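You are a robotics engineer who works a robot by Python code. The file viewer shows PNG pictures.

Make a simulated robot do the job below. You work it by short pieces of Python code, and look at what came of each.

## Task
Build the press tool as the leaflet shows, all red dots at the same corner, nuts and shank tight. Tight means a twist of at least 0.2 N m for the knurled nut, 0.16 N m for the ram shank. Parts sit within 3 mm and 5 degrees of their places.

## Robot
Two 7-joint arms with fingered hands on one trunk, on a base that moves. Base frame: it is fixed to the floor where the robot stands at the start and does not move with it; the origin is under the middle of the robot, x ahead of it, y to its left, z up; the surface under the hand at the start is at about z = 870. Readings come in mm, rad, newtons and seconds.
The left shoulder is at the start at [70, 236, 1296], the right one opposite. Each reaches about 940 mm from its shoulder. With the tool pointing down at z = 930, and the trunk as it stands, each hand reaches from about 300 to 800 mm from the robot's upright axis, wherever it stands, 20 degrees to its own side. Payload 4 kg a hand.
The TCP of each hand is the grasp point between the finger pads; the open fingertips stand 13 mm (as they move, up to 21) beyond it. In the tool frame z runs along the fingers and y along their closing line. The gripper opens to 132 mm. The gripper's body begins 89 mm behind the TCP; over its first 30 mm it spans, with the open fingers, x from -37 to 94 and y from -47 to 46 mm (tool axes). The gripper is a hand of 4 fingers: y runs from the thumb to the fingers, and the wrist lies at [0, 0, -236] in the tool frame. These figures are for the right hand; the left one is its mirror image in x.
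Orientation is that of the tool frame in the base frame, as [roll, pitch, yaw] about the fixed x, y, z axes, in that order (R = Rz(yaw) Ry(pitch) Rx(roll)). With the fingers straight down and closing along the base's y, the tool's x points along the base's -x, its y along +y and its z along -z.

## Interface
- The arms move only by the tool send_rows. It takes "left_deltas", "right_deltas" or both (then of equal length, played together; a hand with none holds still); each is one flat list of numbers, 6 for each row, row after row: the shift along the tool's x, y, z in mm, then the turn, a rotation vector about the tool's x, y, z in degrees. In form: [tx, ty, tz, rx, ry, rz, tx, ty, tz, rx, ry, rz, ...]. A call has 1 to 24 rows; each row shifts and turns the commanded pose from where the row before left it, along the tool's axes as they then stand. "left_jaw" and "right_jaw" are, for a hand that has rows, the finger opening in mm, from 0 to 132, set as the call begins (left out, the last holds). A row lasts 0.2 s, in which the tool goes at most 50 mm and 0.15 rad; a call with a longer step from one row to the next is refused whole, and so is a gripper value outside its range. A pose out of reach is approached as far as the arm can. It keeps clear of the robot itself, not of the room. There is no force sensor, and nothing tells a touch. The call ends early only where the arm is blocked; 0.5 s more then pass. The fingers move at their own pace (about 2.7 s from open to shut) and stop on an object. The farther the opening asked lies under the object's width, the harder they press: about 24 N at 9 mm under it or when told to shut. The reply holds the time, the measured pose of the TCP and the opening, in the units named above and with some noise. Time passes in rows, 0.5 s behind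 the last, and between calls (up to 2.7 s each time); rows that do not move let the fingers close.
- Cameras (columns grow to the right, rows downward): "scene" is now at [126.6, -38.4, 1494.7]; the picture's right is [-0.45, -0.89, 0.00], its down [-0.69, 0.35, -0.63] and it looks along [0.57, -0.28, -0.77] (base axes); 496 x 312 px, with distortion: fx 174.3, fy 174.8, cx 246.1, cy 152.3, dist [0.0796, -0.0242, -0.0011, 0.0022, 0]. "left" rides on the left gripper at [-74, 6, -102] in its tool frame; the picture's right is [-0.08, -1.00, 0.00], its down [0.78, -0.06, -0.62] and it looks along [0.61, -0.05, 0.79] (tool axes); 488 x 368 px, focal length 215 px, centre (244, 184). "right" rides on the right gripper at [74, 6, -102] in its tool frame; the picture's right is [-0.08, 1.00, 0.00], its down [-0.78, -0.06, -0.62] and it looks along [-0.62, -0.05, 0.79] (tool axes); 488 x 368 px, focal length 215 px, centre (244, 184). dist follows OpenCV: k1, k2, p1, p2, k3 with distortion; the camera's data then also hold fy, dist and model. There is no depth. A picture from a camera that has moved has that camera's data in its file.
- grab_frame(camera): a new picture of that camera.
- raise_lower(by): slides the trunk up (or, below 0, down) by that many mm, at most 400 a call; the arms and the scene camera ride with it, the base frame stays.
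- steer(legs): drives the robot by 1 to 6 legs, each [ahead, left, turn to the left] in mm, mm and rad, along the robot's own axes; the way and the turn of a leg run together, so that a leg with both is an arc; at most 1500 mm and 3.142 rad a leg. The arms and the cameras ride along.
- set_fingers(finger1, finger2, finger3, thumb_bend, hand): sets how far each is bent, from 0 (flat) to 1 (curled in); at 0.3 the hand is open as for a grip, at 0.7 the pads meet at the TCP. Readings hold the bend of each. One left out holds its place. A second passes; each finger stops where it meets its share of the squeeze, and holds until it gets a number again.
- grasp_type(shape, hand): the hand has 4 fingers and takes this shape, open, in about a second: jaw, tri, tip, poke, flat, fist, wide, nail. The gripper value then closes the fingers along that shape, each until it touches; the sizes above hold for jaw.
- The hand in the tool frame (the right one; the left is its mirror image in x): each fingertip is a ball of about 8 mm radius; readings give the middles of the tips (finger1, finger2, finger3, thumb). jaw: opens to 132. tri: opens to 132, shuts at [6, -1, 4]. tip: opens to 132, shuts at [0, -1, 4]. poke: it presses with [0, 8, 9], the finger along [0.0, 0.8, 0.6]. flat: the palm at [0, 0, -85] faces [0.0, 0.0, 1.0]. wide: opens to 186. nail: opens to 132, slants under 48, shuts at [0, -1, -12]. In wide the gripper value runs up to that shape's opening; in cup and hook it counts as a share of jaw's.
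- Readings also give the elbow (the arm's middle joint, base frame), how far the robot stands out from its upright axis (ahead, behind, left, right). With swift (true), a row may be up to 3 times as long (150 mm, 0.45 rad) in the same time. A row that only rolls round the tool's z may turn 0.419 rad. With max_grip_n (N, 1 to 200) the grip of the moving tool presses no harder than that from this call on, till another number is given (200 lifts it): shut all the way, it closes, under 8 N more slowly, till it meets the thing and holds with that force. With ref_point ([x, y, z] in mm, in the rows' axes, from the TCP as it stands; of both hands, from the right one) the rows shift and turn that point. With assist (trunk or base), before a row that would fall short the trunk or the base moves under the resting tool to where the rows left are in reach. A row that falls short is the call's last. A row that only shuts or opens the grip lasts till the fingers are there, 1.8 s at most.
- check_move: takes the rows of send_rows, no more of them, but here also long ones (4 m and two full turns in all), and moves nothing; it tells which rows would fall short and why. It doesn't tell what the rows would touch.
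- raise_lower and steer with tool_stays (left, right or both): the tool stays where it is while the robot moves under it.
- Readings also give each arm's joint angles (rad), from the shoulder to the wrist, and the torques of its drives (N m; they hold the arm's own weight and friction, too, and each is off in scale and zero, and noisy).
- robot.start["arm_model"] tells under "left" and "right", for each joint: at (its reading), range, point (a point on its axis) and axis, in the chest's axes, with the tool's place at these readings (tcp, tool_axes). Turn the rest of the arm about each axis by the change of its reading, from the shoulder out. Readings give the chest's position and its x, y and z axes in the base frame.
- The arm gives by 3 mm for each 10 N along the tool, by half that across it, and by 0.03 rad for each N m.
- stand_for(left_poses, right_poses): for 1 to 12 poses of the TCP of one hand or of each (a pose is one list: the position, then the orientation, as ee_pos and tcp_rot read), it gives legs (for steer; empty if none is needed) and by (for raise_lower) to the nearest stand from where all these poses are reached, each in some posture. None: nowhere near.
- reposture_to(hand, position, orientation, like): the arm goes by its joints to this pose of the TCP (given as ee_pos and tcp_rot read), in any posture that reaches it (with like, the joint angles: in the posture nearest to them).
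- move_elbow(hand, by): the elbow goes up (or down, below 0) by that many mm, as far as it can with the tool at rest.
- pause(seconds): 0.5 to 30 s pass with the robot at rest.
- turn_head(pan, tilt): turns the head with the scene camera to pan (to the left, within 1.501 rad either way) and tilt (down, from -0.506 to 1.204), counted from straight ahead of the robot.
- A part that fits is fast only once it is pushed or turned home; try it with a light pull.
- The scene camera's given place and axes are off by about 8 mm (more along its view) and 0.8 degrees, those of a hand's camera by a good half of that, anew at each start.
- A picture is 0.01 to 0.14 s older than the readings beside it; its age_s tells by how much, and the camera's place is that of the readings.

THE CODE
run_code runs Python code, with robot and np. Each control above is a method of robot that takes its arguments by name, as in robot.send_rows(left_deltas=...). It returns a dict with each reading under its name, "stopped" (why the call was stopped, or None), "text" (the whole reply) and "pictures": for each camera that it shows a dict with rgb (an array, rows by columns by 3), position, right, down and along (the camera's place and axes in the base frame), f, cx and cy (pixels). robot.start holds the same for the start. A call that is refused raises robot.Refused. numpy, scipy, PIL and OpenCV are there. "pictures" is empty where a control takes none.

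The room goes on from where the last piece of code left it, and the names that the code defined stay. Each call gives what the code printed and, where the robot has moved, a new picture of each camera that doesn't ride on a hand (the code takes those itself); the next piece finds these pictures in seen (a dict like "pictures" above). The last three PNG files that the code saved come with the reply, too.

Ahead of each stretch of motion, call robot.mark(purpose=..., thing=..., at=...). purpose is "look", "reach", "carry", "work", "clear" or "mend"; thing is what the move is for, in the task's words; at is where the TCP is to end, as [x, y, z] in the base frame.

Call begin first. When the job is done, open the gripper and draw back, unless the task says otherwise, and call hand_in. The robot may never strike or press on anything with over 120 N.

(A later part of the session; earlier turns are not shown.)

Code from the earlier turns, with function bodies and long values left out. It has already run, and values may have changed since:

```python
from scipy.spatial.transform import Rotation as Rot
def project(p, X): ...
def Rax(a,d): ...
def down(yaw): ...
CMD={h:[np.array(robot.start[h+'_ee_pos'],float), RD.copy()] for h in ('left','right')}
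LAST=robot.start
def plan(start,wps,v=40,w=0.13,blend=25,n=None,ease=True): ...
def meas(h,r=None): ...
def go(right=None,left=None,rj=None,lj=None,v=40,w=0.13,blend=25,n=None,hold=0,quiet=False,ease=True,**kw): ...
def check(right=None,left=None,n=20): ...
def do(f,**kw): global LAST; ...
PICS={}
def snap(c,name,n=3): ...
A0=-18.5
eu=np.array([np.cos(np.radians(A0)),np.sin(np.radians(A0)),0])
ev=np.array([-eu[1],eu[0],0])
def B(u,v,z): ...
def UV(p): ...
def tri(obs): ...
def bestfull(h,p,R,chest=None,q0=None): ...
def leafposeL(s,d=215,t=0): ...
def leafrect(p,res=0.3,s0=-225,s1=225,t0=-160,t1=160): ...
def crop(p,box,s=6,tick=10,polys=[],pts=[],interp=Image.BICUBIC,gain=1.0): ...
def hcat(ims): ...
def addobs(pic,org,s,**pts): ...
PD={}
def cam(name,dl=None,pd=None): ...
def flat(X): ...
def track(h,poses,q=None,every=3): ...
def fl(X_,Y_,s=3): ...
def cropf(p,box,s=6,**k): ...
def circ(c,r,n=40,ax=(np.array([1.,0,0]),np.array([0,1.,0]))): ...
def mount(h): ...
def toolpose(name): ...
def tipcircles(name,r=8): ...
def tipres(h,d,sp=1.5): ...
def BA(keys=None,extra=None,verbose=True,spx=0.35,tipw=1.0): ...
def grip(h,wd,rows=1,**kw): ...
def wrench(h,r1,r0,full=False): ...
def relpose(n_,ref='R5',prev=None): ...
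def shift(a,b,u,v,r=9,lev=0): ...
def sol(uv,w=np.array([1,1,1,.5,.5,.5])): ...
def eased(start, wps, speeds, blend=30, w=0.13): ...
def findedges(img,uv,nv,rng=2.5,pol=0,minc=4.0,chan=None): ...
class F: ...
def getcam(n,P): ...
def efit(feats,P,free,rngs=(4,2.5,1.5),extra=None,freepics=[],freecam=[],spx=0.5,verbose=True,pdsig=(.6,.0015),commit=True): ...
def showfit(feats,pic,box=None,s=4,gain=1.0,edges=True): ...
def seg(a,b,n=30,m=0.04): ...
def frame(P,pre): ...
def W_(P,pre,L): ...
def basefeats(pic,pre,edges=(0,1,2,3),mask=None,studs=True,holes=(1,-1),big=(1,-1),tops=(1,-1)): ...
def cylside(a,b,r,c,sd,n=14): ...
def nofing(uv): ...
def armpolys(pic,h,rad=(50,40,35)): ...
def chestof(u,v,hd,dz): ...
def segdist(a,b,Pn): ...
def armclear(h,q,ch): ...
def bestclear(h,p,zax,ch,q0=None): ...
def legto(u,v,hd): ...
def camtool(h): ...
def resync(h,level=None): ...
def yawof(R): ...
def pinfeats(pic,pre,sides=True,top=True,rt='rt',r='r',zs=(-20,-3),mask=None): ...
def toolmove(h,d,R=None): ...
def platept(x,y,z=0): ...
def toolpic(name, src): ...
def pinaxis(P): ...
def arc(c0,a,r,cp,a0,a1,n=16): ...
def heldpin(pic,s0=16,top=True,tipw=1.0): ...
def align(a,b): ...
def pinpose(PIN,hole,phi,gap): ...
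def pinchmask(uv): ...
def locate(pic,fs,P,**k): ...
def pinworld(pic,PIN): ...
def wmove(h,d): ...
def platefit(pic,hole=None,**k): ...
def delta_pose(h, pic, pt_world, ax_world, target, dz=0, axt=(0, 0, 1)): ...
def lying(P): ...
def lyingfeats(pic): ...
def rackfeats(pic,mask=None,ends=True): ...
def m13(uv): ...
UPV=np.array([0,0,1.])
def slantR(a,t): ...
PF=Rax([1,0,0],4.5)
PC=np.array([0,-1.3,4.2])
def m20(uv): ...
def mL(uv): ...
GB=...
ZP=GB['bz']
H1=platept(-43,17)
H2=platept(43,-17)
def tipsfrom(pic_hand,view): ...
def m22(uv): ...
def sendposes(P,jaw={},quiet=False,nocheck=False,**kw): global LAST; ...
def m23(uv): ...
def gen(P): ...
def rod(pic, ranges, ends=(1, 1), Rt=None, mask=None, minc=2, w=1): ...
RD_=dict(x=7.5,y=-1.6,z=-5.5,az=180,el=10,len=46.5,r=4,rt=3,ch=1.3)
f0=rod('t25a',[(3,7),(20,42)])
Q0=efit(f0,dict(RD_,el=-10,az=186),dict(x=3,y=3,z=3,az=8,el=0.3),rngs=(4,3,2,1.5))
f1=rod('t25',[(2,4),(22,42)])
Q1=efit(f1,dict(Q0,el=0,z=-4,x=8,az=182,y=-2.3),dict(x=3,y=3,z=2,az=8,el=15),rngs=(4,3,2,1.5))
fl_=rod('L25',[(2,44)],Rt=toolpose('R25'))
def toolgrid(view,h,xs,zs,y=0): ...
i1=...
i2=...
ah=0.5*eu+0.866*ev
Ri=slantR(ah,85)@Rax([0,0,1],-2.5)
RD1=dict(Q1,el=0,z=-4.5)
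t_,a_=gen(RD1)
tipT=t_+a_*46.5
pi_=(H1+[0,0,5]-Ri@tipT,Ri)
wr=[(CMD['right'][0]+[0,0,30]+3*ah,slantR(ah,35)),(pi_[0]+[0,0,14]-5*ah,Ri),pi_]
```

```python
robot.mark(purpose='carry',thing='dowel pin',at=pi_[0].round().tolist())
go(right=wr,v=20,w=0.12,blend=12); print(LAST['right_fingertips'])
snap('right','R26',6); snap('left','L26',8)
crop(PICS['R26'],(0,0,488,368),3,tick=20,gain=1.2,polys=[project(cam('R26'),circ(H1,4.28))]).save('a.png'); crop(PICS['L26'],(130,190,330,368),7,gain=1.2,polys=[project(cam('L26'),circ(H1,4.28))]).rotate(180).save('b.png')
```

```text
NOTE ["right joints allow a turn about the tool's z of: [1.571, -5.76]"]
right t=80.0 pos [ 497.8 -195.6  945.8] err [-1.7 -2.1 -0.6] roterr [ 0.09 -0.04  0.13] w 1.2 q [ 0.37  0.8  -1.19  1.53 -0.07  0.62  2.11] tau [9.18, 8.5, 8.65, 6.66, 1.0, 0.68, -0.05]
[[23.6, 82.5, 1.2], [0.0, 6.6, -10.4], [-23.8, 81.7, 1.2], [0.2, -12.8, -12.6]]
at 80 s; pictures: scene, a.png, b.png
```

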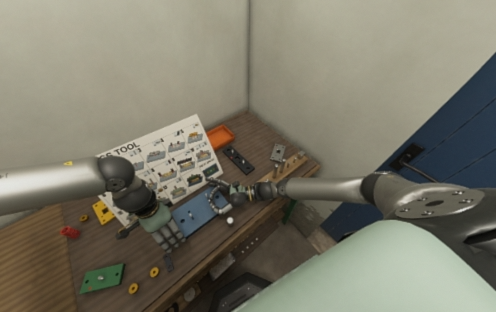

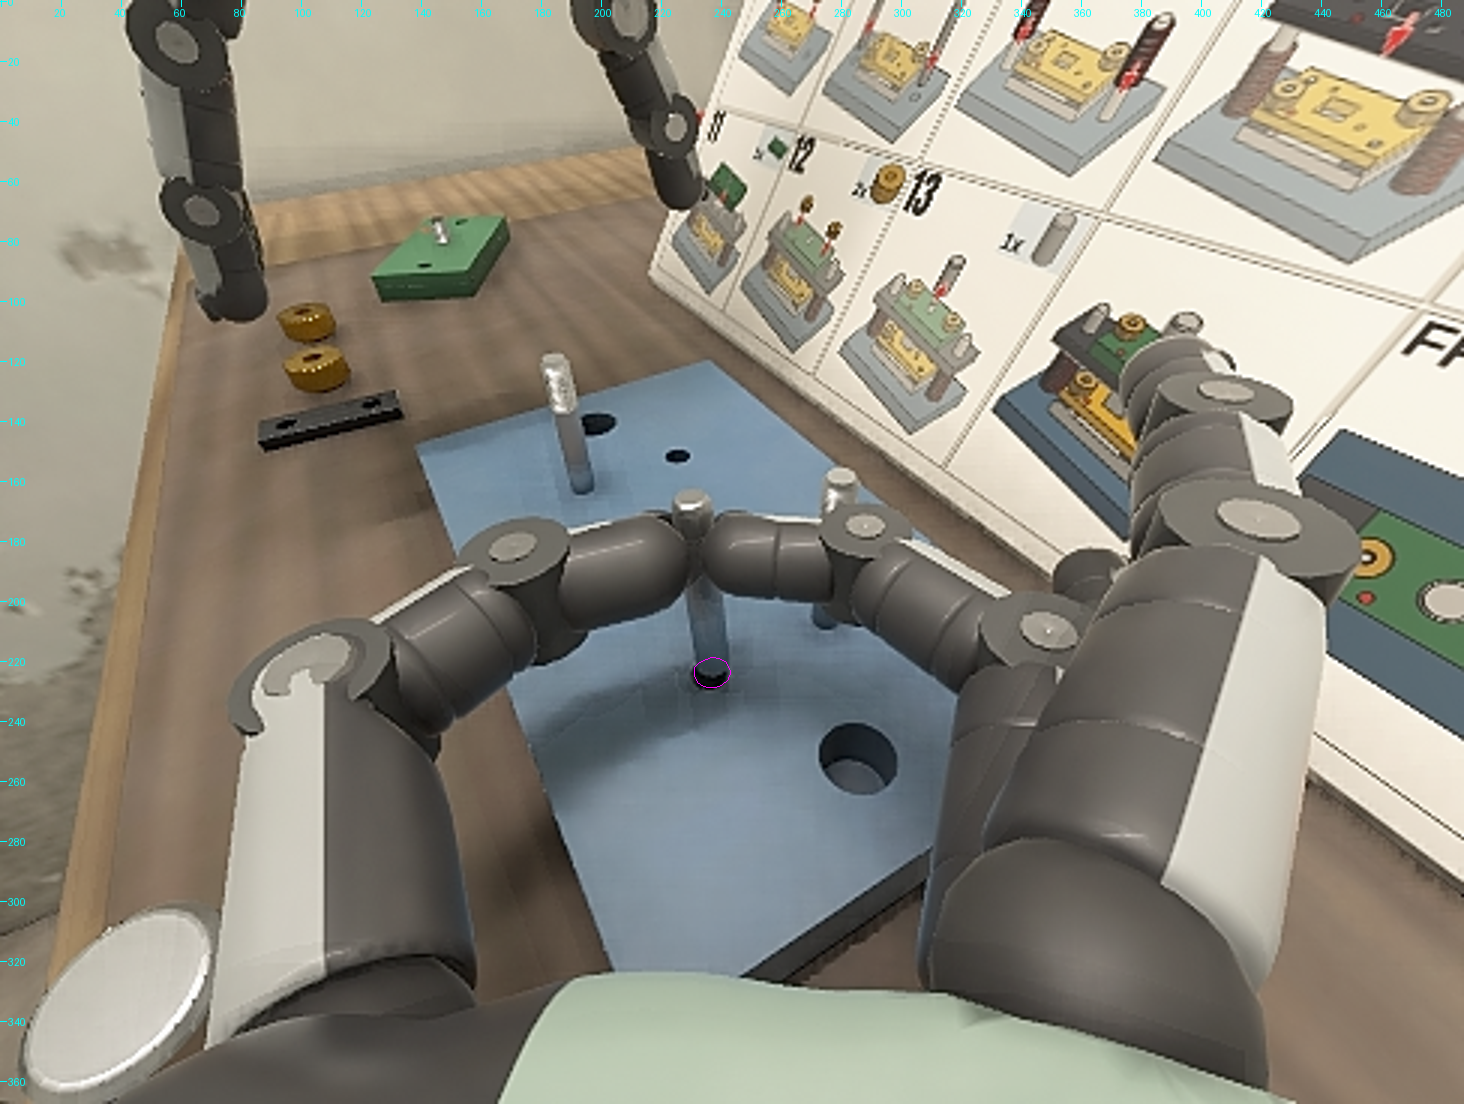

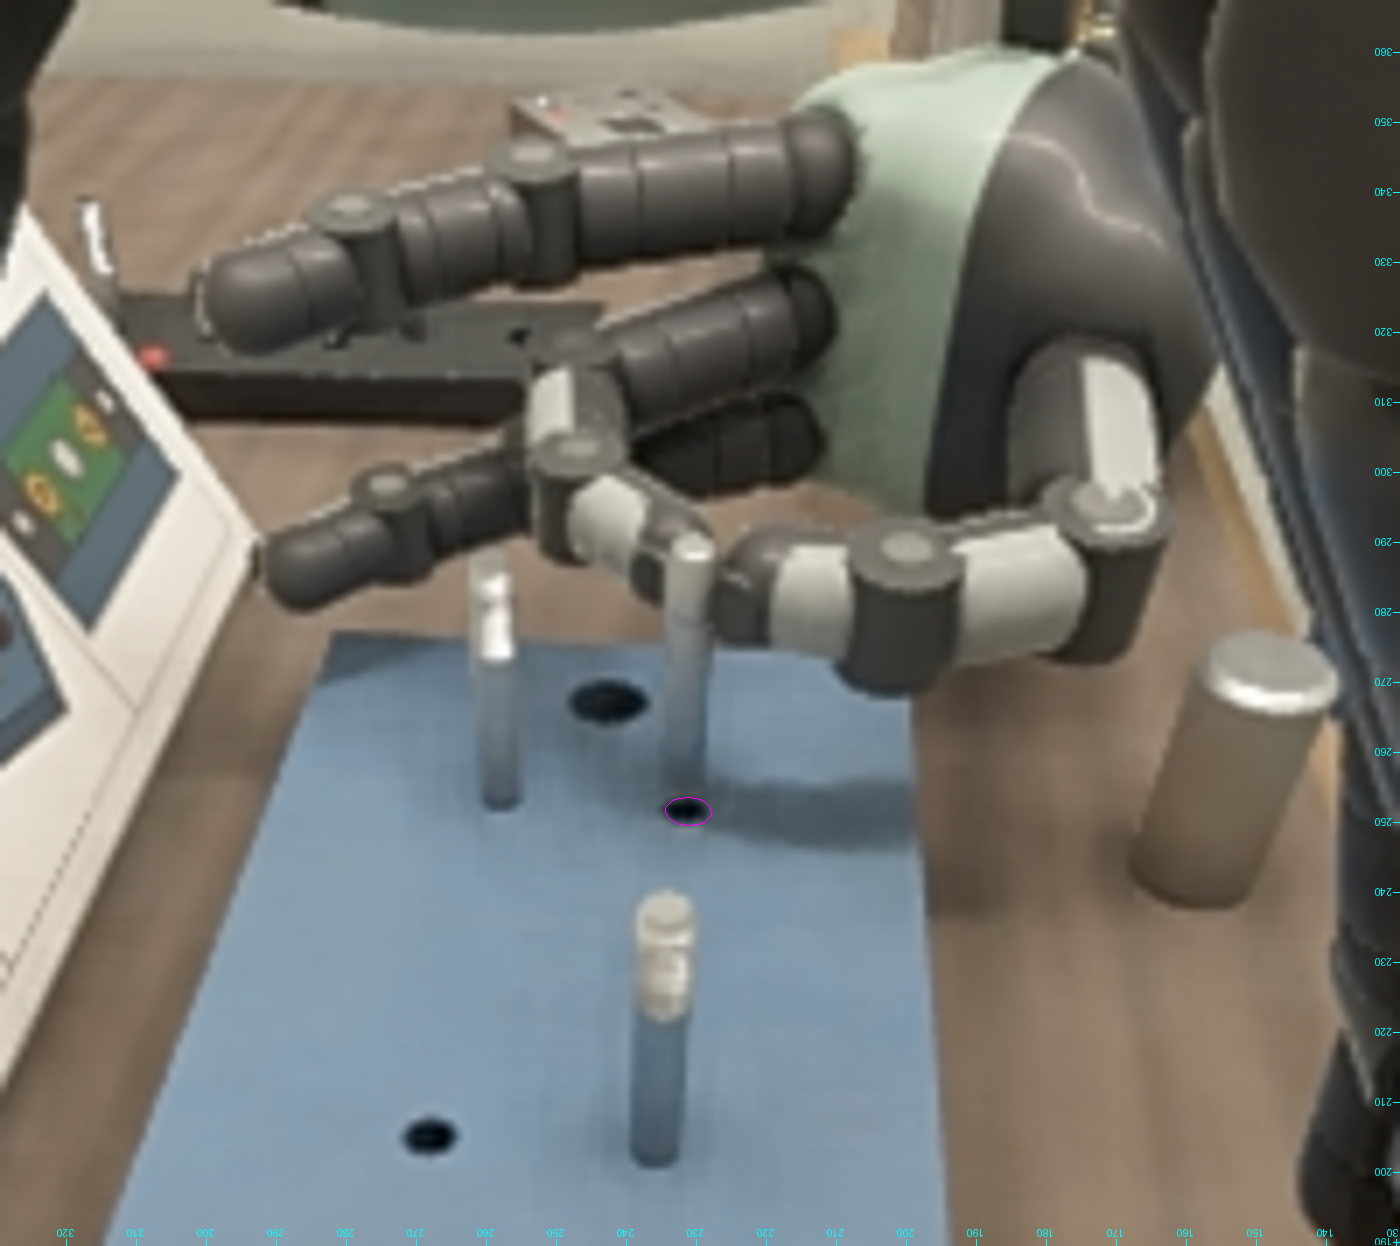

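```python
def m26(uv):
    u,v=uv.T; return (v<162)&(u<268)|((v>225)&(v<322)&(u>165)&(u<305))
fs=basefeats('R26','b',mask=m26,holes=(1,),studs=False); fs.append(F('R26',lambda P,c:arc(W_(P,'b',(-43,17,0)),UPV,P['dr'],c,-60,60))); locate('R26',fs,GB)
def mL26(uv):
    u,v=uv.T; return mL(uv)&~((u<215)&(v>262))&~((v>272)&(u<236))
fl_=basefeats('L26','b',mask=mL26,studs=False); locate('L26',fl_,GB)
P,R=toolpose('R26'); t_,a_=gen(RD1); tw=P+R@t_; aw=R@a_
def genw(P): 
    a_=np.array([np.tan(np.radians(P['tx'])),np.tan(np.radians(P['ty'])),1.]); a_/=np.linalg.norm(a_); return np.array([P['x'],P['y'],P['z']]),a_
def rodw(pic,ranges,ends=(1,1),mask=None,minc=2,w=1):
    # rod from its lower end (x,y,z) upward, tilt tx,ty in degrees, world frame
    fs=[]
    for s0,s1 in ranges:
        for sd in (1,-1): fs.append(F(pic,lambda P,c,sd=sd,s0=s0,s1=s1:cylside(genw(P)[0]+s0*genw(P)[1],genw(P)[0]+s1*genw(P)[1],P['r'],c,sd,20),mask,minc=minc,w=w))
    def endarc(P,c,e_):
        t,a_=genw(P); ax=a_*(1 if e_ else -1); c0_=t+a_*(P['len'] if e_ else 0)
        facing=(c-c0_)@ax>0
        w_=c-c0_; cs=abs(w_@ax)/np.linalg.norm(w_); sn=np.sqrt(1-cs*cs)
        if P['rt']*cs>P['r']*cs-P['ch']*sn: cc,rr,an=c0_,P['rt'],45
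        else: cc,rr,an=c0_-ax*P['ch'],P['r'],55
        return arc(cc,a_,rr,c,180-an,180+an) if facing else arc(cc,a_,rr,c,-an,an)
    for e_ in (0,1):
        if ends[e_]: fs.append(F(pic,lambda P,c,e_=e_:endarc(P,c,e_),mask,minc=minc,w=w))
    return fs
tip=tw+46.5*aw; print('pred',tip-H1)
RW=dict(x=tip[0],y=tip[1],z=tip[2],tx=np.degrees(aw[0]/aw[2]),ty=np.degrees(aw[1]/aw[2]),len=46.5,r=4,rt=3,ch=1.3)
f2=rodw('R26',[(2,22),(42.5,45)])+rodw('L26',[(3,45)],ends=(1,1),minc=1.2)
RW=efit(f2,RW,dict(x=2,y=2,z=2,tx=3,ty=3,len=.4),rngs=(2,1.5,1.2))
print('tip-hole',genw(RW)[0]-H1,UV(genw(RW)[0]-H1))
hcat([showfit(f2,'R26',s=9,gain=1.2),showfit(f2,'L26',s=11,gain=1.2).rotate(180),showfit(fs,'R26',s=3)]).save('a.png')
```

```text
R26 [ 0.38 -0.38  1.32] [-0.09 -0.   -0.01]
  med|r| {'R26': 0.11}

  L26 [-0.76  0.57  0.43] [ 0.03 -0.01  0.03]
  med|r| {'L26': 0.22}
pred [-0.19 -1.32  4.76]
x=493.19(0.19) y=-199.20(0.22) z=907.91(0.30) tx=2.47(0.41) ty=5.84(0.49) len=46.72(0.30)
  med|r| {'L26': 0.25, 'R26': 0.16}
tip-hole [ 0.29 -1.36  4.16] [ 0.7  -1.2   4.16]
at 80 s; pictures: a.png
```

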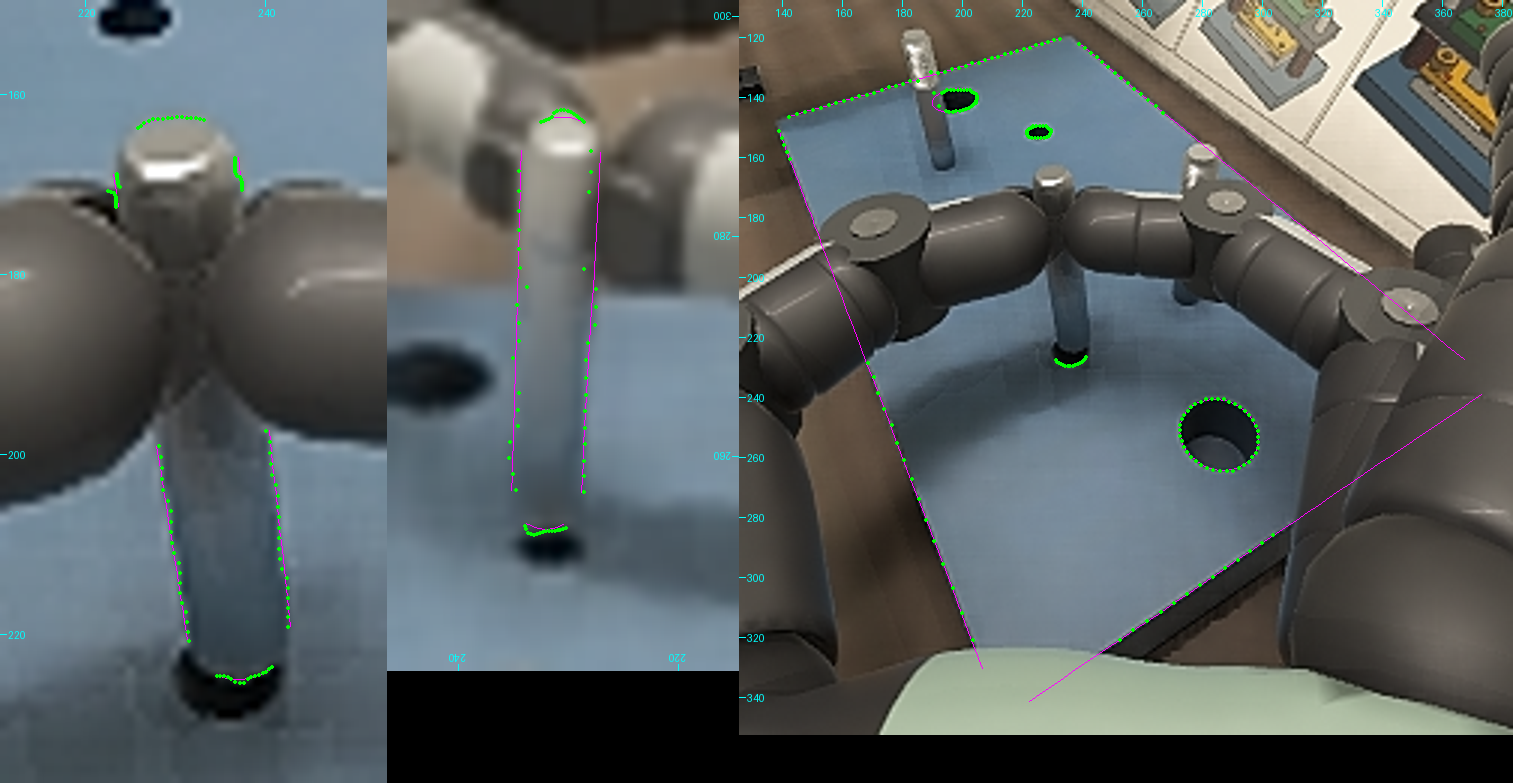

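```python
robot.mark(purpose='work',thing='dowel pin',at=(CMD['right'][0]+[0,0,-11]).round().tolist())
go(right=[wmove('right',[-0.1,1.35,-2.2])],n=2)
def again(n_,ref,RW,fitL=True):
    snap('right','R'+n_,5); snap('left','L'+n_,5); PD['L'+n_]=PD['L'+ref].copy(); PICS['L'+n_].update({k:PICS['L'+ref][k] for k in('position','right','down','along')})
    fs=basefeats('R'+n_,'b',mask=m26,holes=(1,),studs=False); locate('R'+n_,fs,GB)
    P0,R0_=toolpose('R'+ref); P1,R1_=toolpose('R'+n_); t,a_=genw(RW); t=P1+R1_@R0_.T@(t-P0); a_=R1_@R0_.T@a_
    print('carried tip-hole',t-H1,'hand off',P1-CMD['right'][0])
    return dict(RW,x=t[0],y=t[1],z=t[2],tx=np.degrees(a_[0]/a_[2]),ty=np.degrees(a_[1]/a_[2]))
RW.update(x=H1[0]+0.1,y=H1[1]-1.35,z=H1[2]+4.4)
RW2=again('27','26',RW)
f2=rodw('R27',[(2,22),(42.5,45)],ends=(0,1))+rodw('L27',[(3,45)],ends=(0,1),minc=1.2)
Q=efit(f2,RW2,dict(x=2,y=2,z=2,tx=1,ty=1),rngs=(1.5,1.2)); print(genw(Q)[0]-H1)
hcat([crop(PICS['R27'],(215,195,255,245),14,gain=1.3,polys=[project(cam('R27'),circ(H1,4.28))]),crop(PICS['L27'],(215,240,250,295),12,gain=1.3,polys=[project(cam('L27'),circ(H1,4.28))]).rotate(180)]).save('a.png')
```

```text
NOTE ["right joints allow a turn about the tool's z of: [1.571, -5.76]"]
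right t=80.7 pos [ 497.8 -193.4  944.2] err [-1.6 -1.3  0. ] roterr [-0.11  0.07  0.07] w 1.2 q [ 0.37  0.8  -1.19  1.53 -0.06  0.61  2.1 ] tau [9.18, 7.59, 8.33, 6.06, 0.99, 0.8, -0.11]

  R27 [ 0.78 -0.64  0.51] [-0.11 -0.   -0.07]
  med|r| {'R27': 0.12}
carried tip-hole [-0.19 -0.18  2.21] hand off [-0.33 -1.45 -0.25]
x=493.04(0.28) y=-197.94(0.35) z=905.74(0.19) tx=2.36(0.47) ty=5.68(0.57)
  med|r| {'L27': 0.2, 'R27': 0.16}
[ 0.14 -0.1   1.99]
at 81 s; pictures: scene, a.png
```

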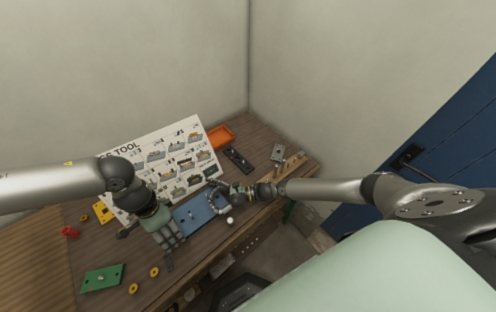

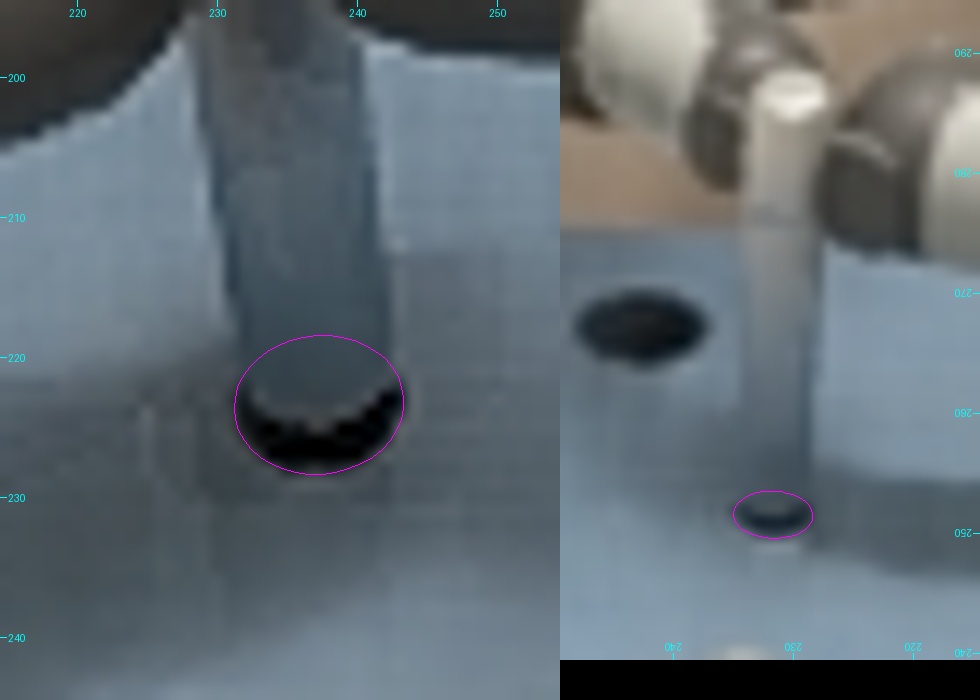

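```python
go(right=[wmove('right',[-0.1,0.0,-7.3])],v=2.2)
RW3=again('28','27',Q)
print('top shift',shift(PICS['R27']['rgb'],PICS['R28']['rgb'],230.5,167,r=5), 'lower shift',shift(PICS['R27']['rgb'],PICS['R28']['rgb'],235,205,r=8))
hcat([crop(PICS['R28'],(205,155,265,245),8,gain=1.3,polys=[project(cam('R28'),circ(H1,4.28))]),crop(PICS['L28'],(160,235,300,330),7,gain=1.3,polys=[project(cam('L28'),circ(H1,4.28))]).rotate(180)]).save('a.png')
```

```text
NOTE ["right joints allow a turn about the tool's z of: [1.745, -5.76]"]
right t=81.7 pos [ 497.5 -194.   936.9] err [-1.8 -1.9  0. ] roterr [-0.11  0.08  0.12] w 1.6 q [ 0.37  0.78 -1.2   1.5  -0.07  0.63  2.1 ] tau [8.94, 7.26, 8.28, 5.98, 0.99, 0.74, -0.08]

  R28 [ 0.58 -0.12  0.91] [-0.17  0.02 -0.07]
  med|r| {'R28': 0.12}
carried tip-hole [ 0.36 -0.18 -4.9 ] hand off [-0.05 -1.5   0.16]
top shift [-0.1  -0.02] lower shift [-0.18 -0.05]
at 82 s; pictures: scene, a.png
```

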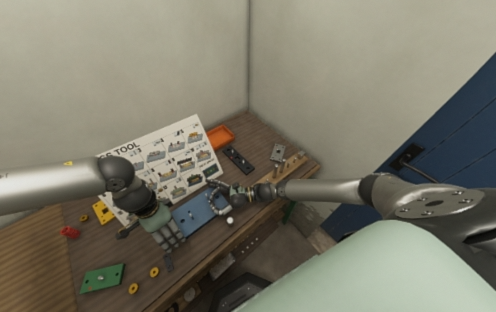

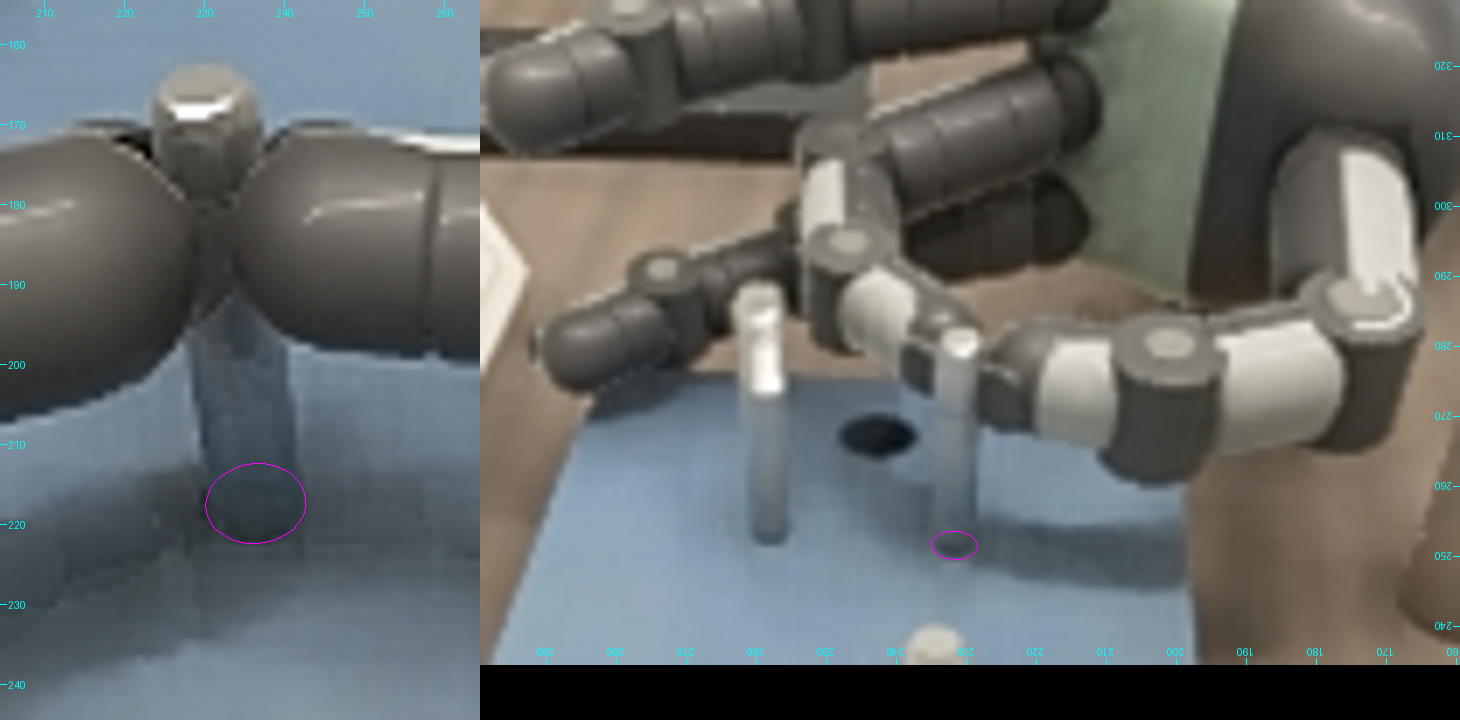

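```python
go(right=[wmove('right',[-0.3,-0.4,-2.0])],n=2)
grip('right',16,rows=3)
snap('right','R29',3); snap('left','L29',3)
hcat([crop(PICS['R29'],(195,155,275,245),8,gain=1.3),crop(PICS['L29'],(190,235,280,330),7,gain=1.3).rotate(180)]).save('a.png')
```

```text
NOTE ["right joints allow a turn about the tool's z of: [1.745, -5.76]"]
right t=82.1 pos [ 497.4 -195.2  935.7] err [-1.6 -2.7  0.8] roterr [-0.02 -0.01 -0.04] w 1.6 q [ 0.36  0.78 -1.2   1.5  -0.06  0.63  2.1 ] tau [8.73, 8.3, 7.89, 5.64, 0.8, 0.54, -0.03]
NOTE ["right joints allow a turn about the tool's z of: [1.745, -5.76]"]
right t=83.7 pos [ 496.8 -194.4  934.8] err [-2.2 -1.9 -0.1] roterr [0.06 0.02 0.07] w 15.7 q [ 0.36  0.78 -1.2   1.5  -0.06  0.63  2.1 ] tau [9.53, 8.11, 8.36, 6.24, 0.94, 0.72, -0.04]
at 84 s; pictures: scene, a.png
```

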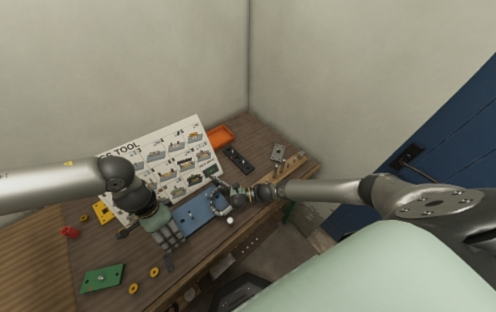

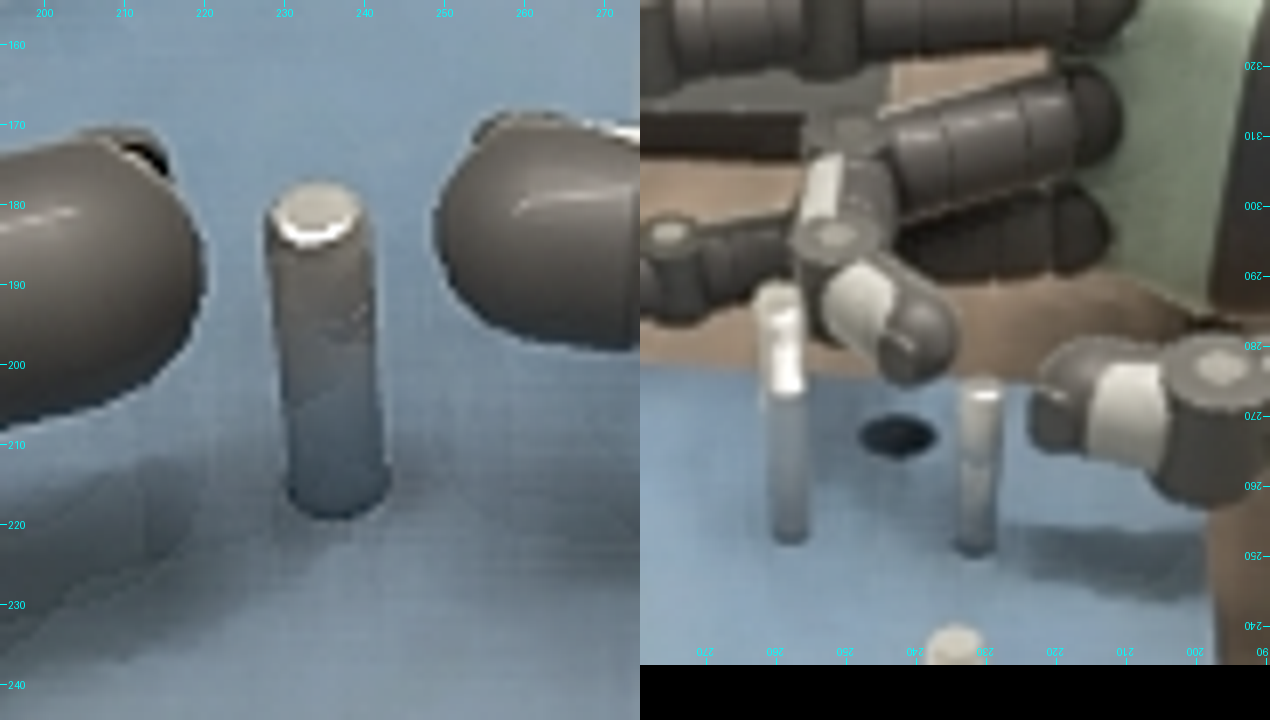

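```python
fs=basefeats('R29','b',mask=m26,holes=(1,),studs=False); locate('R29',fs,GB)
PD['L29']=PD['L26'].copy(); PICS['L29'].update({k:PICS['L26'][k] for k in('position','right','down','along')})
RW=dict(x=H1[0],y=H1[1],z=ZP-16,tx=0,ty=0,len=46.5,r=4,rt=3,ch=1.3)
f2=rodw('R29',[(19,44)],ends=(0,1))+rodw('L29',[(19,44)],ends=(0,1),minc=1.2)
Q=efit(f2,RW,dict(x=.3,y=.3,z=4,tx=1,ty=1),rngs=(3,1.5,1.2)); print('top above plate',Q['z']+46.5-ZP)
# hole depths from the visible bottoms
f3=[F('R23',lambda P,c:W_(GB,'b',circ((-43,17,-P['d1']),4.28,24)),minc=3),F('R10',lambda P,c:W_(GB,'b',circ((-43,17,-P['d1']),4.28,24))[3:12],minc=3),F('R20',lambda P,c:arc(W_(GB,'b',(-78,0,-P['d2'])),UPV,8.25,c,130,230),minc=3),F('R26',lambda P,c:arc(W_(GB,'b',(-78,0,-P['d2'])),UPV,8.25,c,140,220),minc=3)]
def ringset(pic,cen,r,ds): return [project(cam(pic),W_(GB,'b',circ((cen[0],cen[1],-d),r))) for d in ds]
hcat([showfit(f2,'R29',s=7),crop(PICS['R10'],(248,88,274,114),16,gain=2.2,tick=0,polys=ringset('R10',(-43,17),4.28,(0,14,20))),crop(PICS['R26'],(268,236,302,270),13,gain=1.8,tick=0,polys=ringset('R26',(-78,0),8.25,(0,14,20)))]).save('a.png')
```

```text
R29 [ 0.65 -0.61 -0.29] [-0.13 -0.01  0.01]
  med|r| {'R29': 0.12}
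x=492.89(0.22) y=-197.87(0.24) z=888.29(0.24) tx=-0.12(0.39) ty=-0.17(0.42)
  med|r| {'L29': 0.19, 'R29': 0.13}
top above plate 31.040721416412453
at 84 s; pictures: a.png
```

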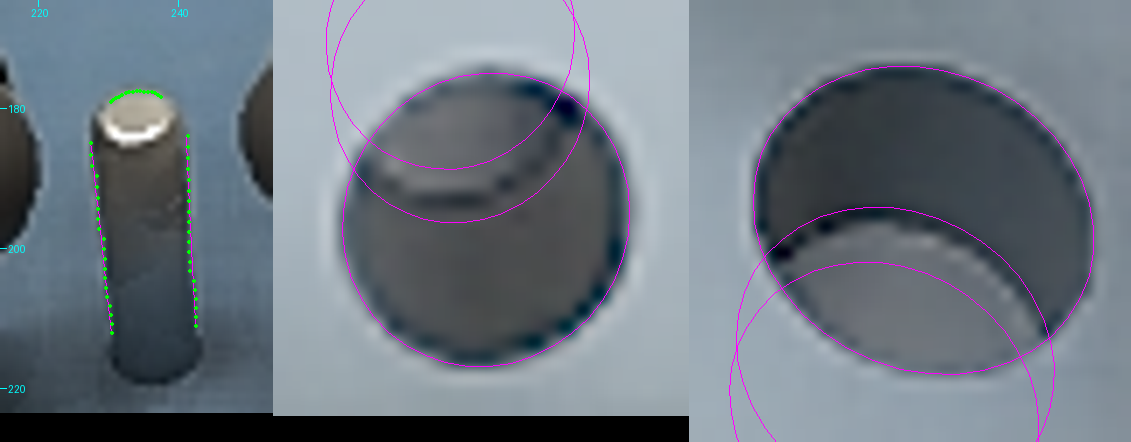

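```python
# rack with the refined camera
fs=rackfeats('R12',nofing)+rackfeats('R13',m13)+rackfeats('R15',m13)+rackfeats('R14a',m13)
fs.append(F('R15',lambda P,c:arc(W_(P,'k',(0,0,0)),UPV,P['kr'],c,-95,95,20)))
for k in('R12','R13'):
    for i in (0,1): fs.append(F(k,lambda P,c,i=i:W_(P,'k',circ((-45*i+P[f'ox{i}'],P[f'oy{i}'],P['dt']),P['rt'],28)),pol=1))
for k in('R14a','R15'): fs.append(F(k,lambda P,c:W_(P,'k',circ((-45+P['ox1'],P['oy1'],P['dt']),P['rt'],28)),pol=1))
fs+=basefeats('R12','b',mask=nofing,big=(-1,),studs=False)+basefeats('R13','b',mask=lambda uv:(uv[:,0]<308)&(uv[:,0]>170),big=(-1,),studs=False)
fr={k:3 for k in ('kx','ky','kz','kyaw','kE','kr','dt','rt')}; fr.update({k:0.25 for k in('ox0','oy0','ox1','oy1')}); GB['kW']=60
GB=efit(fs,GB,fr,rngs=(2,1.5),freepics=['R12','R13','R14a','R15'],pdsig=(.45,.0012))
D2=W_(GB,'k',(-45+GB['ox1'],GB['oy1'],GB['dt'])); print(UV(D2),GB['kz']-(ZP-22))
Rc=CMD['right'][1]
robot.mark(purpose='clear',thing='dowel pin',at=B(518,-55,975).round().tolist())
P1=(B(518,-55,975),slantR(ah,70)@Rax([0,0,1],-25))
go(right=[toolmove('right',(8,0,-16)),P1],v=25,w=0.145,blend=10,max_grip_n=200)
robot.mark(purpose='reach',thing='dowel pin',at=(D2+[0,0,-4]).round().tolist())
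r=do(robot.grasp_type,shape='tip',hand='right')
Rd=down(A0+60)@PF.T
P2=(B(490,-160,990),slantR(ah,35)@Rax([0,0,1],-105))
pk=(D2+[0,0,-8.5]-Rd@PC,Rd)
wr=[P2,(pk[0]+[0,0,45]+20*ev,Rd),(pk[0]+[0,0,24],Rd)]
track('right',plan(CMD['right'],wr,w=0.148),every=5)
go(right=wr,w=0.148,blend=20,rj=20)
snap('right','R30',4); crop(PICS['R30'],(0,0,488,368),3,tick=20,gain=1.2,polys=tipcircles('R30')).save('a.png')
```

```text
kx=368.06(0.18) ky=-369.20(0.22) kz=909.79(0.25) kyaw=72.00(0.07) kE=24.99(0.18) kr=4.52(0.14) dt=23.99(0.35) rt=2.98(0.03) ox0=0.04(0.17) oy0=-0.00(0.14) ox1=-0.02(0.15) oy1=-0.01(0.13)
  R12 [-0.43 -0.69  0.58] [ 0.05 -0.02  0.06]
  R13 [ 0.15  0.17 -0.02] [-0.03  0.01  0.06]
  R14a [ 0.12  1.39 -0.29] [0.05 0.01 0.02]
  R15 [-0.38  0.56  0.5 ] [0.04 0.01 0.03]
  med|r| {'R12': 0.12, 'R13': 0.1, 'R14a': 0.07, 'R15': 0.09}
[ 466.6  -278.35  933.78] 28.034557855370053
NOTE ["right joints allow a turn about the tool's z of: [1.222, -5.061]"]
right t=85.4 pos [ 473.6 -219.3  974.2] err [-0.2 -2.8 -0.8] roterr [0.16 0.05 0.33] w 15.7 q [ 0.52  1.02 -1.28  1.83 -0.17  0.31  1.83] tau [9.49, 9.72, 9.87, 5.5, 1.07, 0.7, -0.02]
0 [517. -60. 976.] err 0.0 [ 0.55  1.03 -1.29  1.83 -0.2   0.3   1.79] m 0.68 elbow [ 161. -436. 1243.]
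5 [ 504. -109.  983.] err 0.0 [ 0.82  1.12 -1.38  1.9  -0.53  0.21  1.25] m 0.62 elbow [ 179. -457. 1295.]
10 [ 490. -161.  989.] err 0.0 [ 1.    1.18 -1.44  2.03 -0.77 -0.03  0.72] m 0.49 elbow [ 180. -467. 1329.]
15 [ 477. -212.  982.] err 0.0 [ 1.21  1.05 -1.53  1.88 -1.16  0.02  0.12] m 0.30 elbow [ 234. -454. 1344.]
20 [ 466. -270.  962.] err 0.0 [ 1.31  0.95 -1.66  1.81 -1.34 -0.15 -0.4 ] m 0.13 elbow [ 268. -440. 1352.]
21 [ 466. -278.  954.] err 0.0 [ 1.3   0.96 -1.67  1.79 -1.32 -0.15 -0.44] m 0.15 elbow [ 265. -441. 1350.]
NOTE ["right joints allow a turn about the tool's z of: [3.491, -2.618]"]
right t=91.3 pos [ 352.6 -413.4  952.4] err [-0.9 -2.1 -1.2] roterr [ 0.33 -0.02 -0.04] w 20.1 q [ 1.42  0.96 -1.84  1.8  -1.24 -0.1  -0.42] tau [13.56, 2.5, 10.68, 1.84, 0.01, -0.03, 0.0]
at 91 s; pictures: scene, a.png
```

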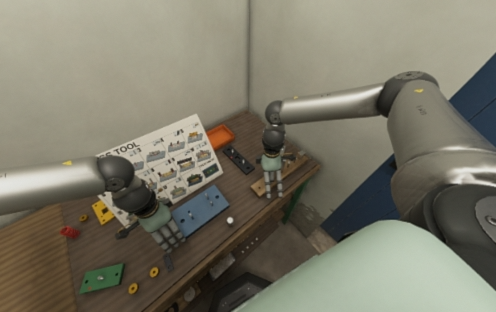

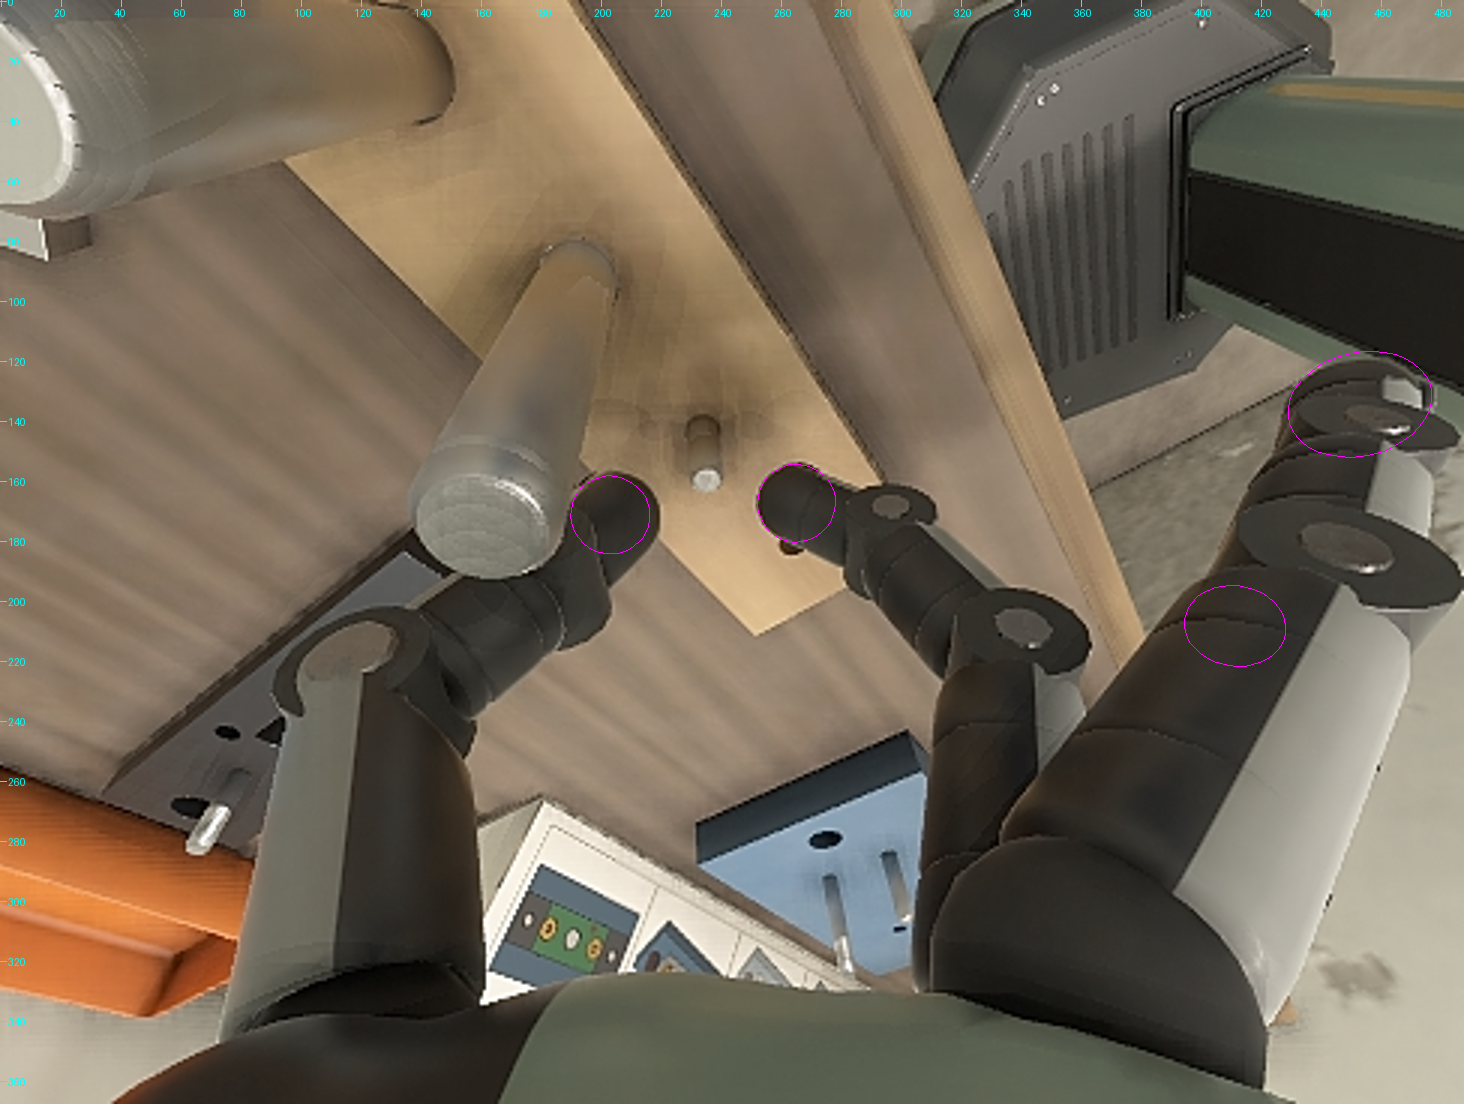

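```python
NOTE_SKIP=("right joints allow","left joints allow")
def m30(uv):
    u,v=uv.T; return ((u>190)&(v<150)&(v>3))|((u<155)&(v>58)&(v<118))|((u>222)&(u<280)&(v>186)&(v<215))
fs=rackfeats('R30',m30)+[F('R30',lambda P,c:W_(P,'k',circ((-45,0,P['dt']),P['rt'],28)),pol=1)]+basefeats('R30','b',mask=lambda uv:(uv[:,0]<304)&(uv[:,1]<325),big=(-1,),holes=(),studs=False)
efit(fs,GB,{},freepics=['R30'],pdsig=(.6,.0012),rngs=(3,2,1.5))
P,R=toolpose('R30'); off=P-CMD['right'][0]; print('off',off,np.degrees(Rot.from_matrix(R@CMD['right'][1].T).as_rotvec()))
tgt=D2+[0,0,-8.5]-R@PC
go(right=[(tgt-off+[0,0,10],Rd),(tgt-off,Rd)],v=10,rj=16,blend=5)
snap('right','R31',4)
fs=rackfeats('R31',m30)+[F('R31',lambda P,c:W_(P,'k',circ((-45,0,P['dt']),P['rt'],28)),pol=1)]+basefeats('R31','b',mask=lambda uv:(uv[:,0]<304)&(uv[:,1]<322),big=(-1,),holes=(),studs=False)
efit(fs,GB,{},freepics=['R31'],pdsig=(.6,.0012),rngs=(3,2,1.5))
P,R=toolpose('R31'); print('pinch point in tool',R.T@(D2+[0,0,-8.5]-P),LAST['right_fingertips'])
showfit(fs,'R31',box=(80,0,330,330),s=3).save('a.png')
```

```text
R30 [-0.28  0.02 -0.82] [-0.01  0.03  0.01]
  med|r| {'R30': 0.08}
off [-0.53 -2.13 -1.59] [ 0.22 -0.06 -0.08]
NOTE ["right joints allow a turn about the tool's z of: [3.491, -2.618]"]
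right t=92.4 pos [ 352.9 -412.4  929.9] err [-1.2 -3.2 -1.3] roterr [ 0.2  -0.05 -0.27] w 14.8 q [ 1.37  0.93 -1.85  1.76 -1.19 -0.12 -0.44] tau [14.18, 2.76, 10.66, 1.84, -0.01, -0.04, 0.01]

  R31 [ 0.75 -0.21 -0.41] [-0.03 -0.01 -0.  ]
  med|r| {'R31': 0.06}
pinch point in tool [-0.09 -1.19  4.13] [[22.2, 97.8, -8.0], [0.4, 15.1, 4.2], [-23.1, 98.8, -8.5], [-0.7, -16.8, 3.6]]
at 92 s; pictures: scene, a.png
```

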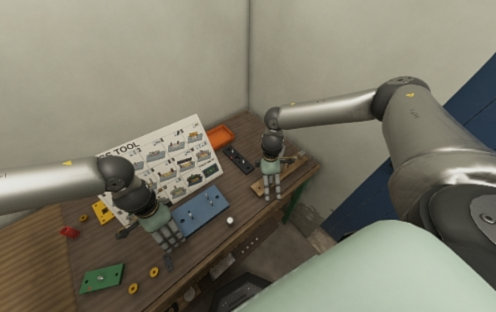

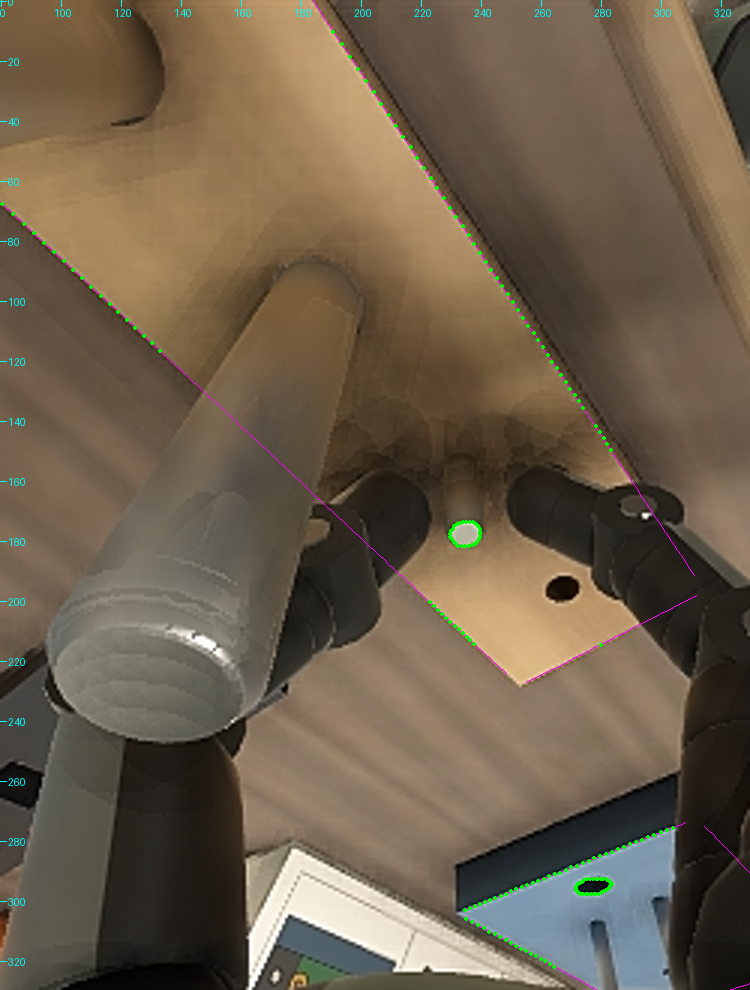

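```python
import builtins
def print(*a,**k):
    if a and a[0]=='NOTE':
        ex=[l for l in a[1] if not l.startswith(NOTE_SKIP)]
        if not ex: return
        a=('NOTE',ex)
    builtins.print(*a,**k)
grip('right',0,rows=2,max_grip_n=10); print(LAST['right_fingertips'])
snap('right','R32',3)
robot.mark(purpose='carry',thing='dowel pin',at=(H2+[0,0,30]).round().tolist())
go(right=[wmove('right',[0,0,32])],v=9)
snap('right','R33',5); toolpic('t33','R33')
f2=heldpin('t33'); PIN=efit(f2,dict(x=0,y=-0.7,z=-4,tx=0,ty=-4.5,len=47,ch=1.3,r=4,rt=3),dict(x=0.4,y=3,z=1,ty=5,tx=3),rngs=(4,2.5,1.5,1.2))
print(LAST['right_fingertips'])
hcat([crop(PICS['R32'],(205,120,265,195),8,gain=1.4),showfit(f2,'t33',s=8,gain=1.4)]).save('a.png')
```

```text
right t=94.1 pos [ 353.1 -412.5  930.1] err [-1.  -3.3 -1.1] roterr [ 0.2  -0.05 -0.27] w 5.2 q [ 1.37  0.94 -1.85  1.77 -1.19 -0.12 -0.44] tau [14.01, 1.82, 10.75, 1.76, -0.07, 0.04, -0.03]
[[23.7, 87.1, -0.1], [0.5, 9.0, 4.4], [-22.6, 89.2, -2.3], [0.3, -12.2, 2.5]]
right t=95.4 pos [ 353.7 -412.   962.9] err [-0.4 -2.8 -0.3] roterr [ 0.2  -0.13 -0.21] w 5.2 q [ 1.42  0.96 -1.82  1.82 -1.26 -0.1  -0.4 ] tau [13.71, 1.07, 11.09, 1.27, -0.09, 0.13, -0.02]
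x=-0.27(0.34) y=-0.04(0.12) z=-4.28(0.50) ty=-4.71(0.21) tx=-0.01(0.30)
  med|r| {'t33': 0.15}
[[23.8, 85.9, 0.4], [0.5, 9.0, 4.4], [-23.1, 78.0, 4.1], [0.3, -12.2, 2.5]]
at 95 s; pictures: scene, a.png
```

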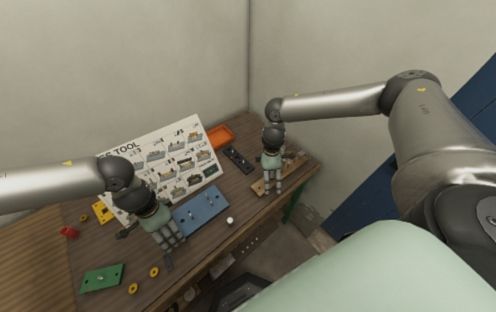

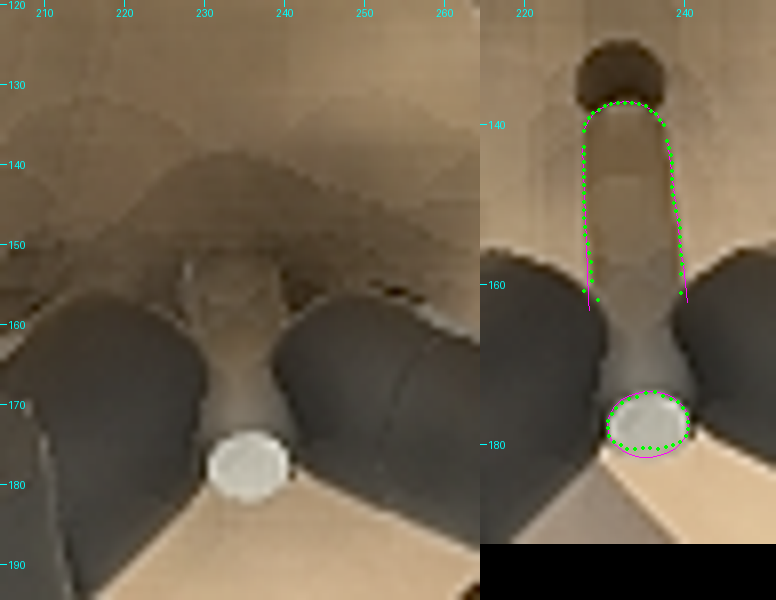

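```python
off=np.array([-0.5,-2.0,-0.5])
pp=pinpose(PIN,H2,38,4.5); pp=(pp[0]-off,pp[1])
wr=[(B(480,-200,995),CMD['right'][1]),(pp[0]+[0,0,50]-25*ev,pp[1]),(pp[0]+[0,0,22],pp[1]),pp]
PL=plan(CMD['left'],[(B(545,232,965),down(A0+90))],v=25); PR=plan(CMD['right'],wr,v=38,blend=20)
sendposes({'right':PR,'left':PL})
snap('right','R34',5); snap('left','L34',6)
crop(PICS['R34'],(0,0,488,368),3,tick=20,gain=1.2,polys=[project(cam('R34'),circ(H2,4.28))]).save('a.png'); crop(PICS['L34'],(130,190,330,368),7,gain=1.2,polys=[project(cam('L34'),circ(H2,4.28))]).rotate(180).save('b.png')
```

```text
right t=99.1 pos [ 551.3 -126.7  952. ] err [-1.2 -1.9  0.5] roterr [ 0.08 -0.16  0.24] w 4.8 q [ 1.46  0.05 -1.92  1.41 -1.16  0.01  0.49] tau [17.57, -1.84, 11.0, 0.57, 0.05, 0.07, -0.03]
left t=99.1 pos [588.3  50.8 966.7] err [-2.2  3.7  1.7] roterr [0.12 0.18 0.44] w 132.0 q [ 1.64  0.73 -2.16  2.02 -1.06 -0.18 -0.13] tau [16.65, -0.35, 7.45, 1.52, -0.03, -0.01, 0.17]
at 99 s; pictures: scene, a.png, b.png
```

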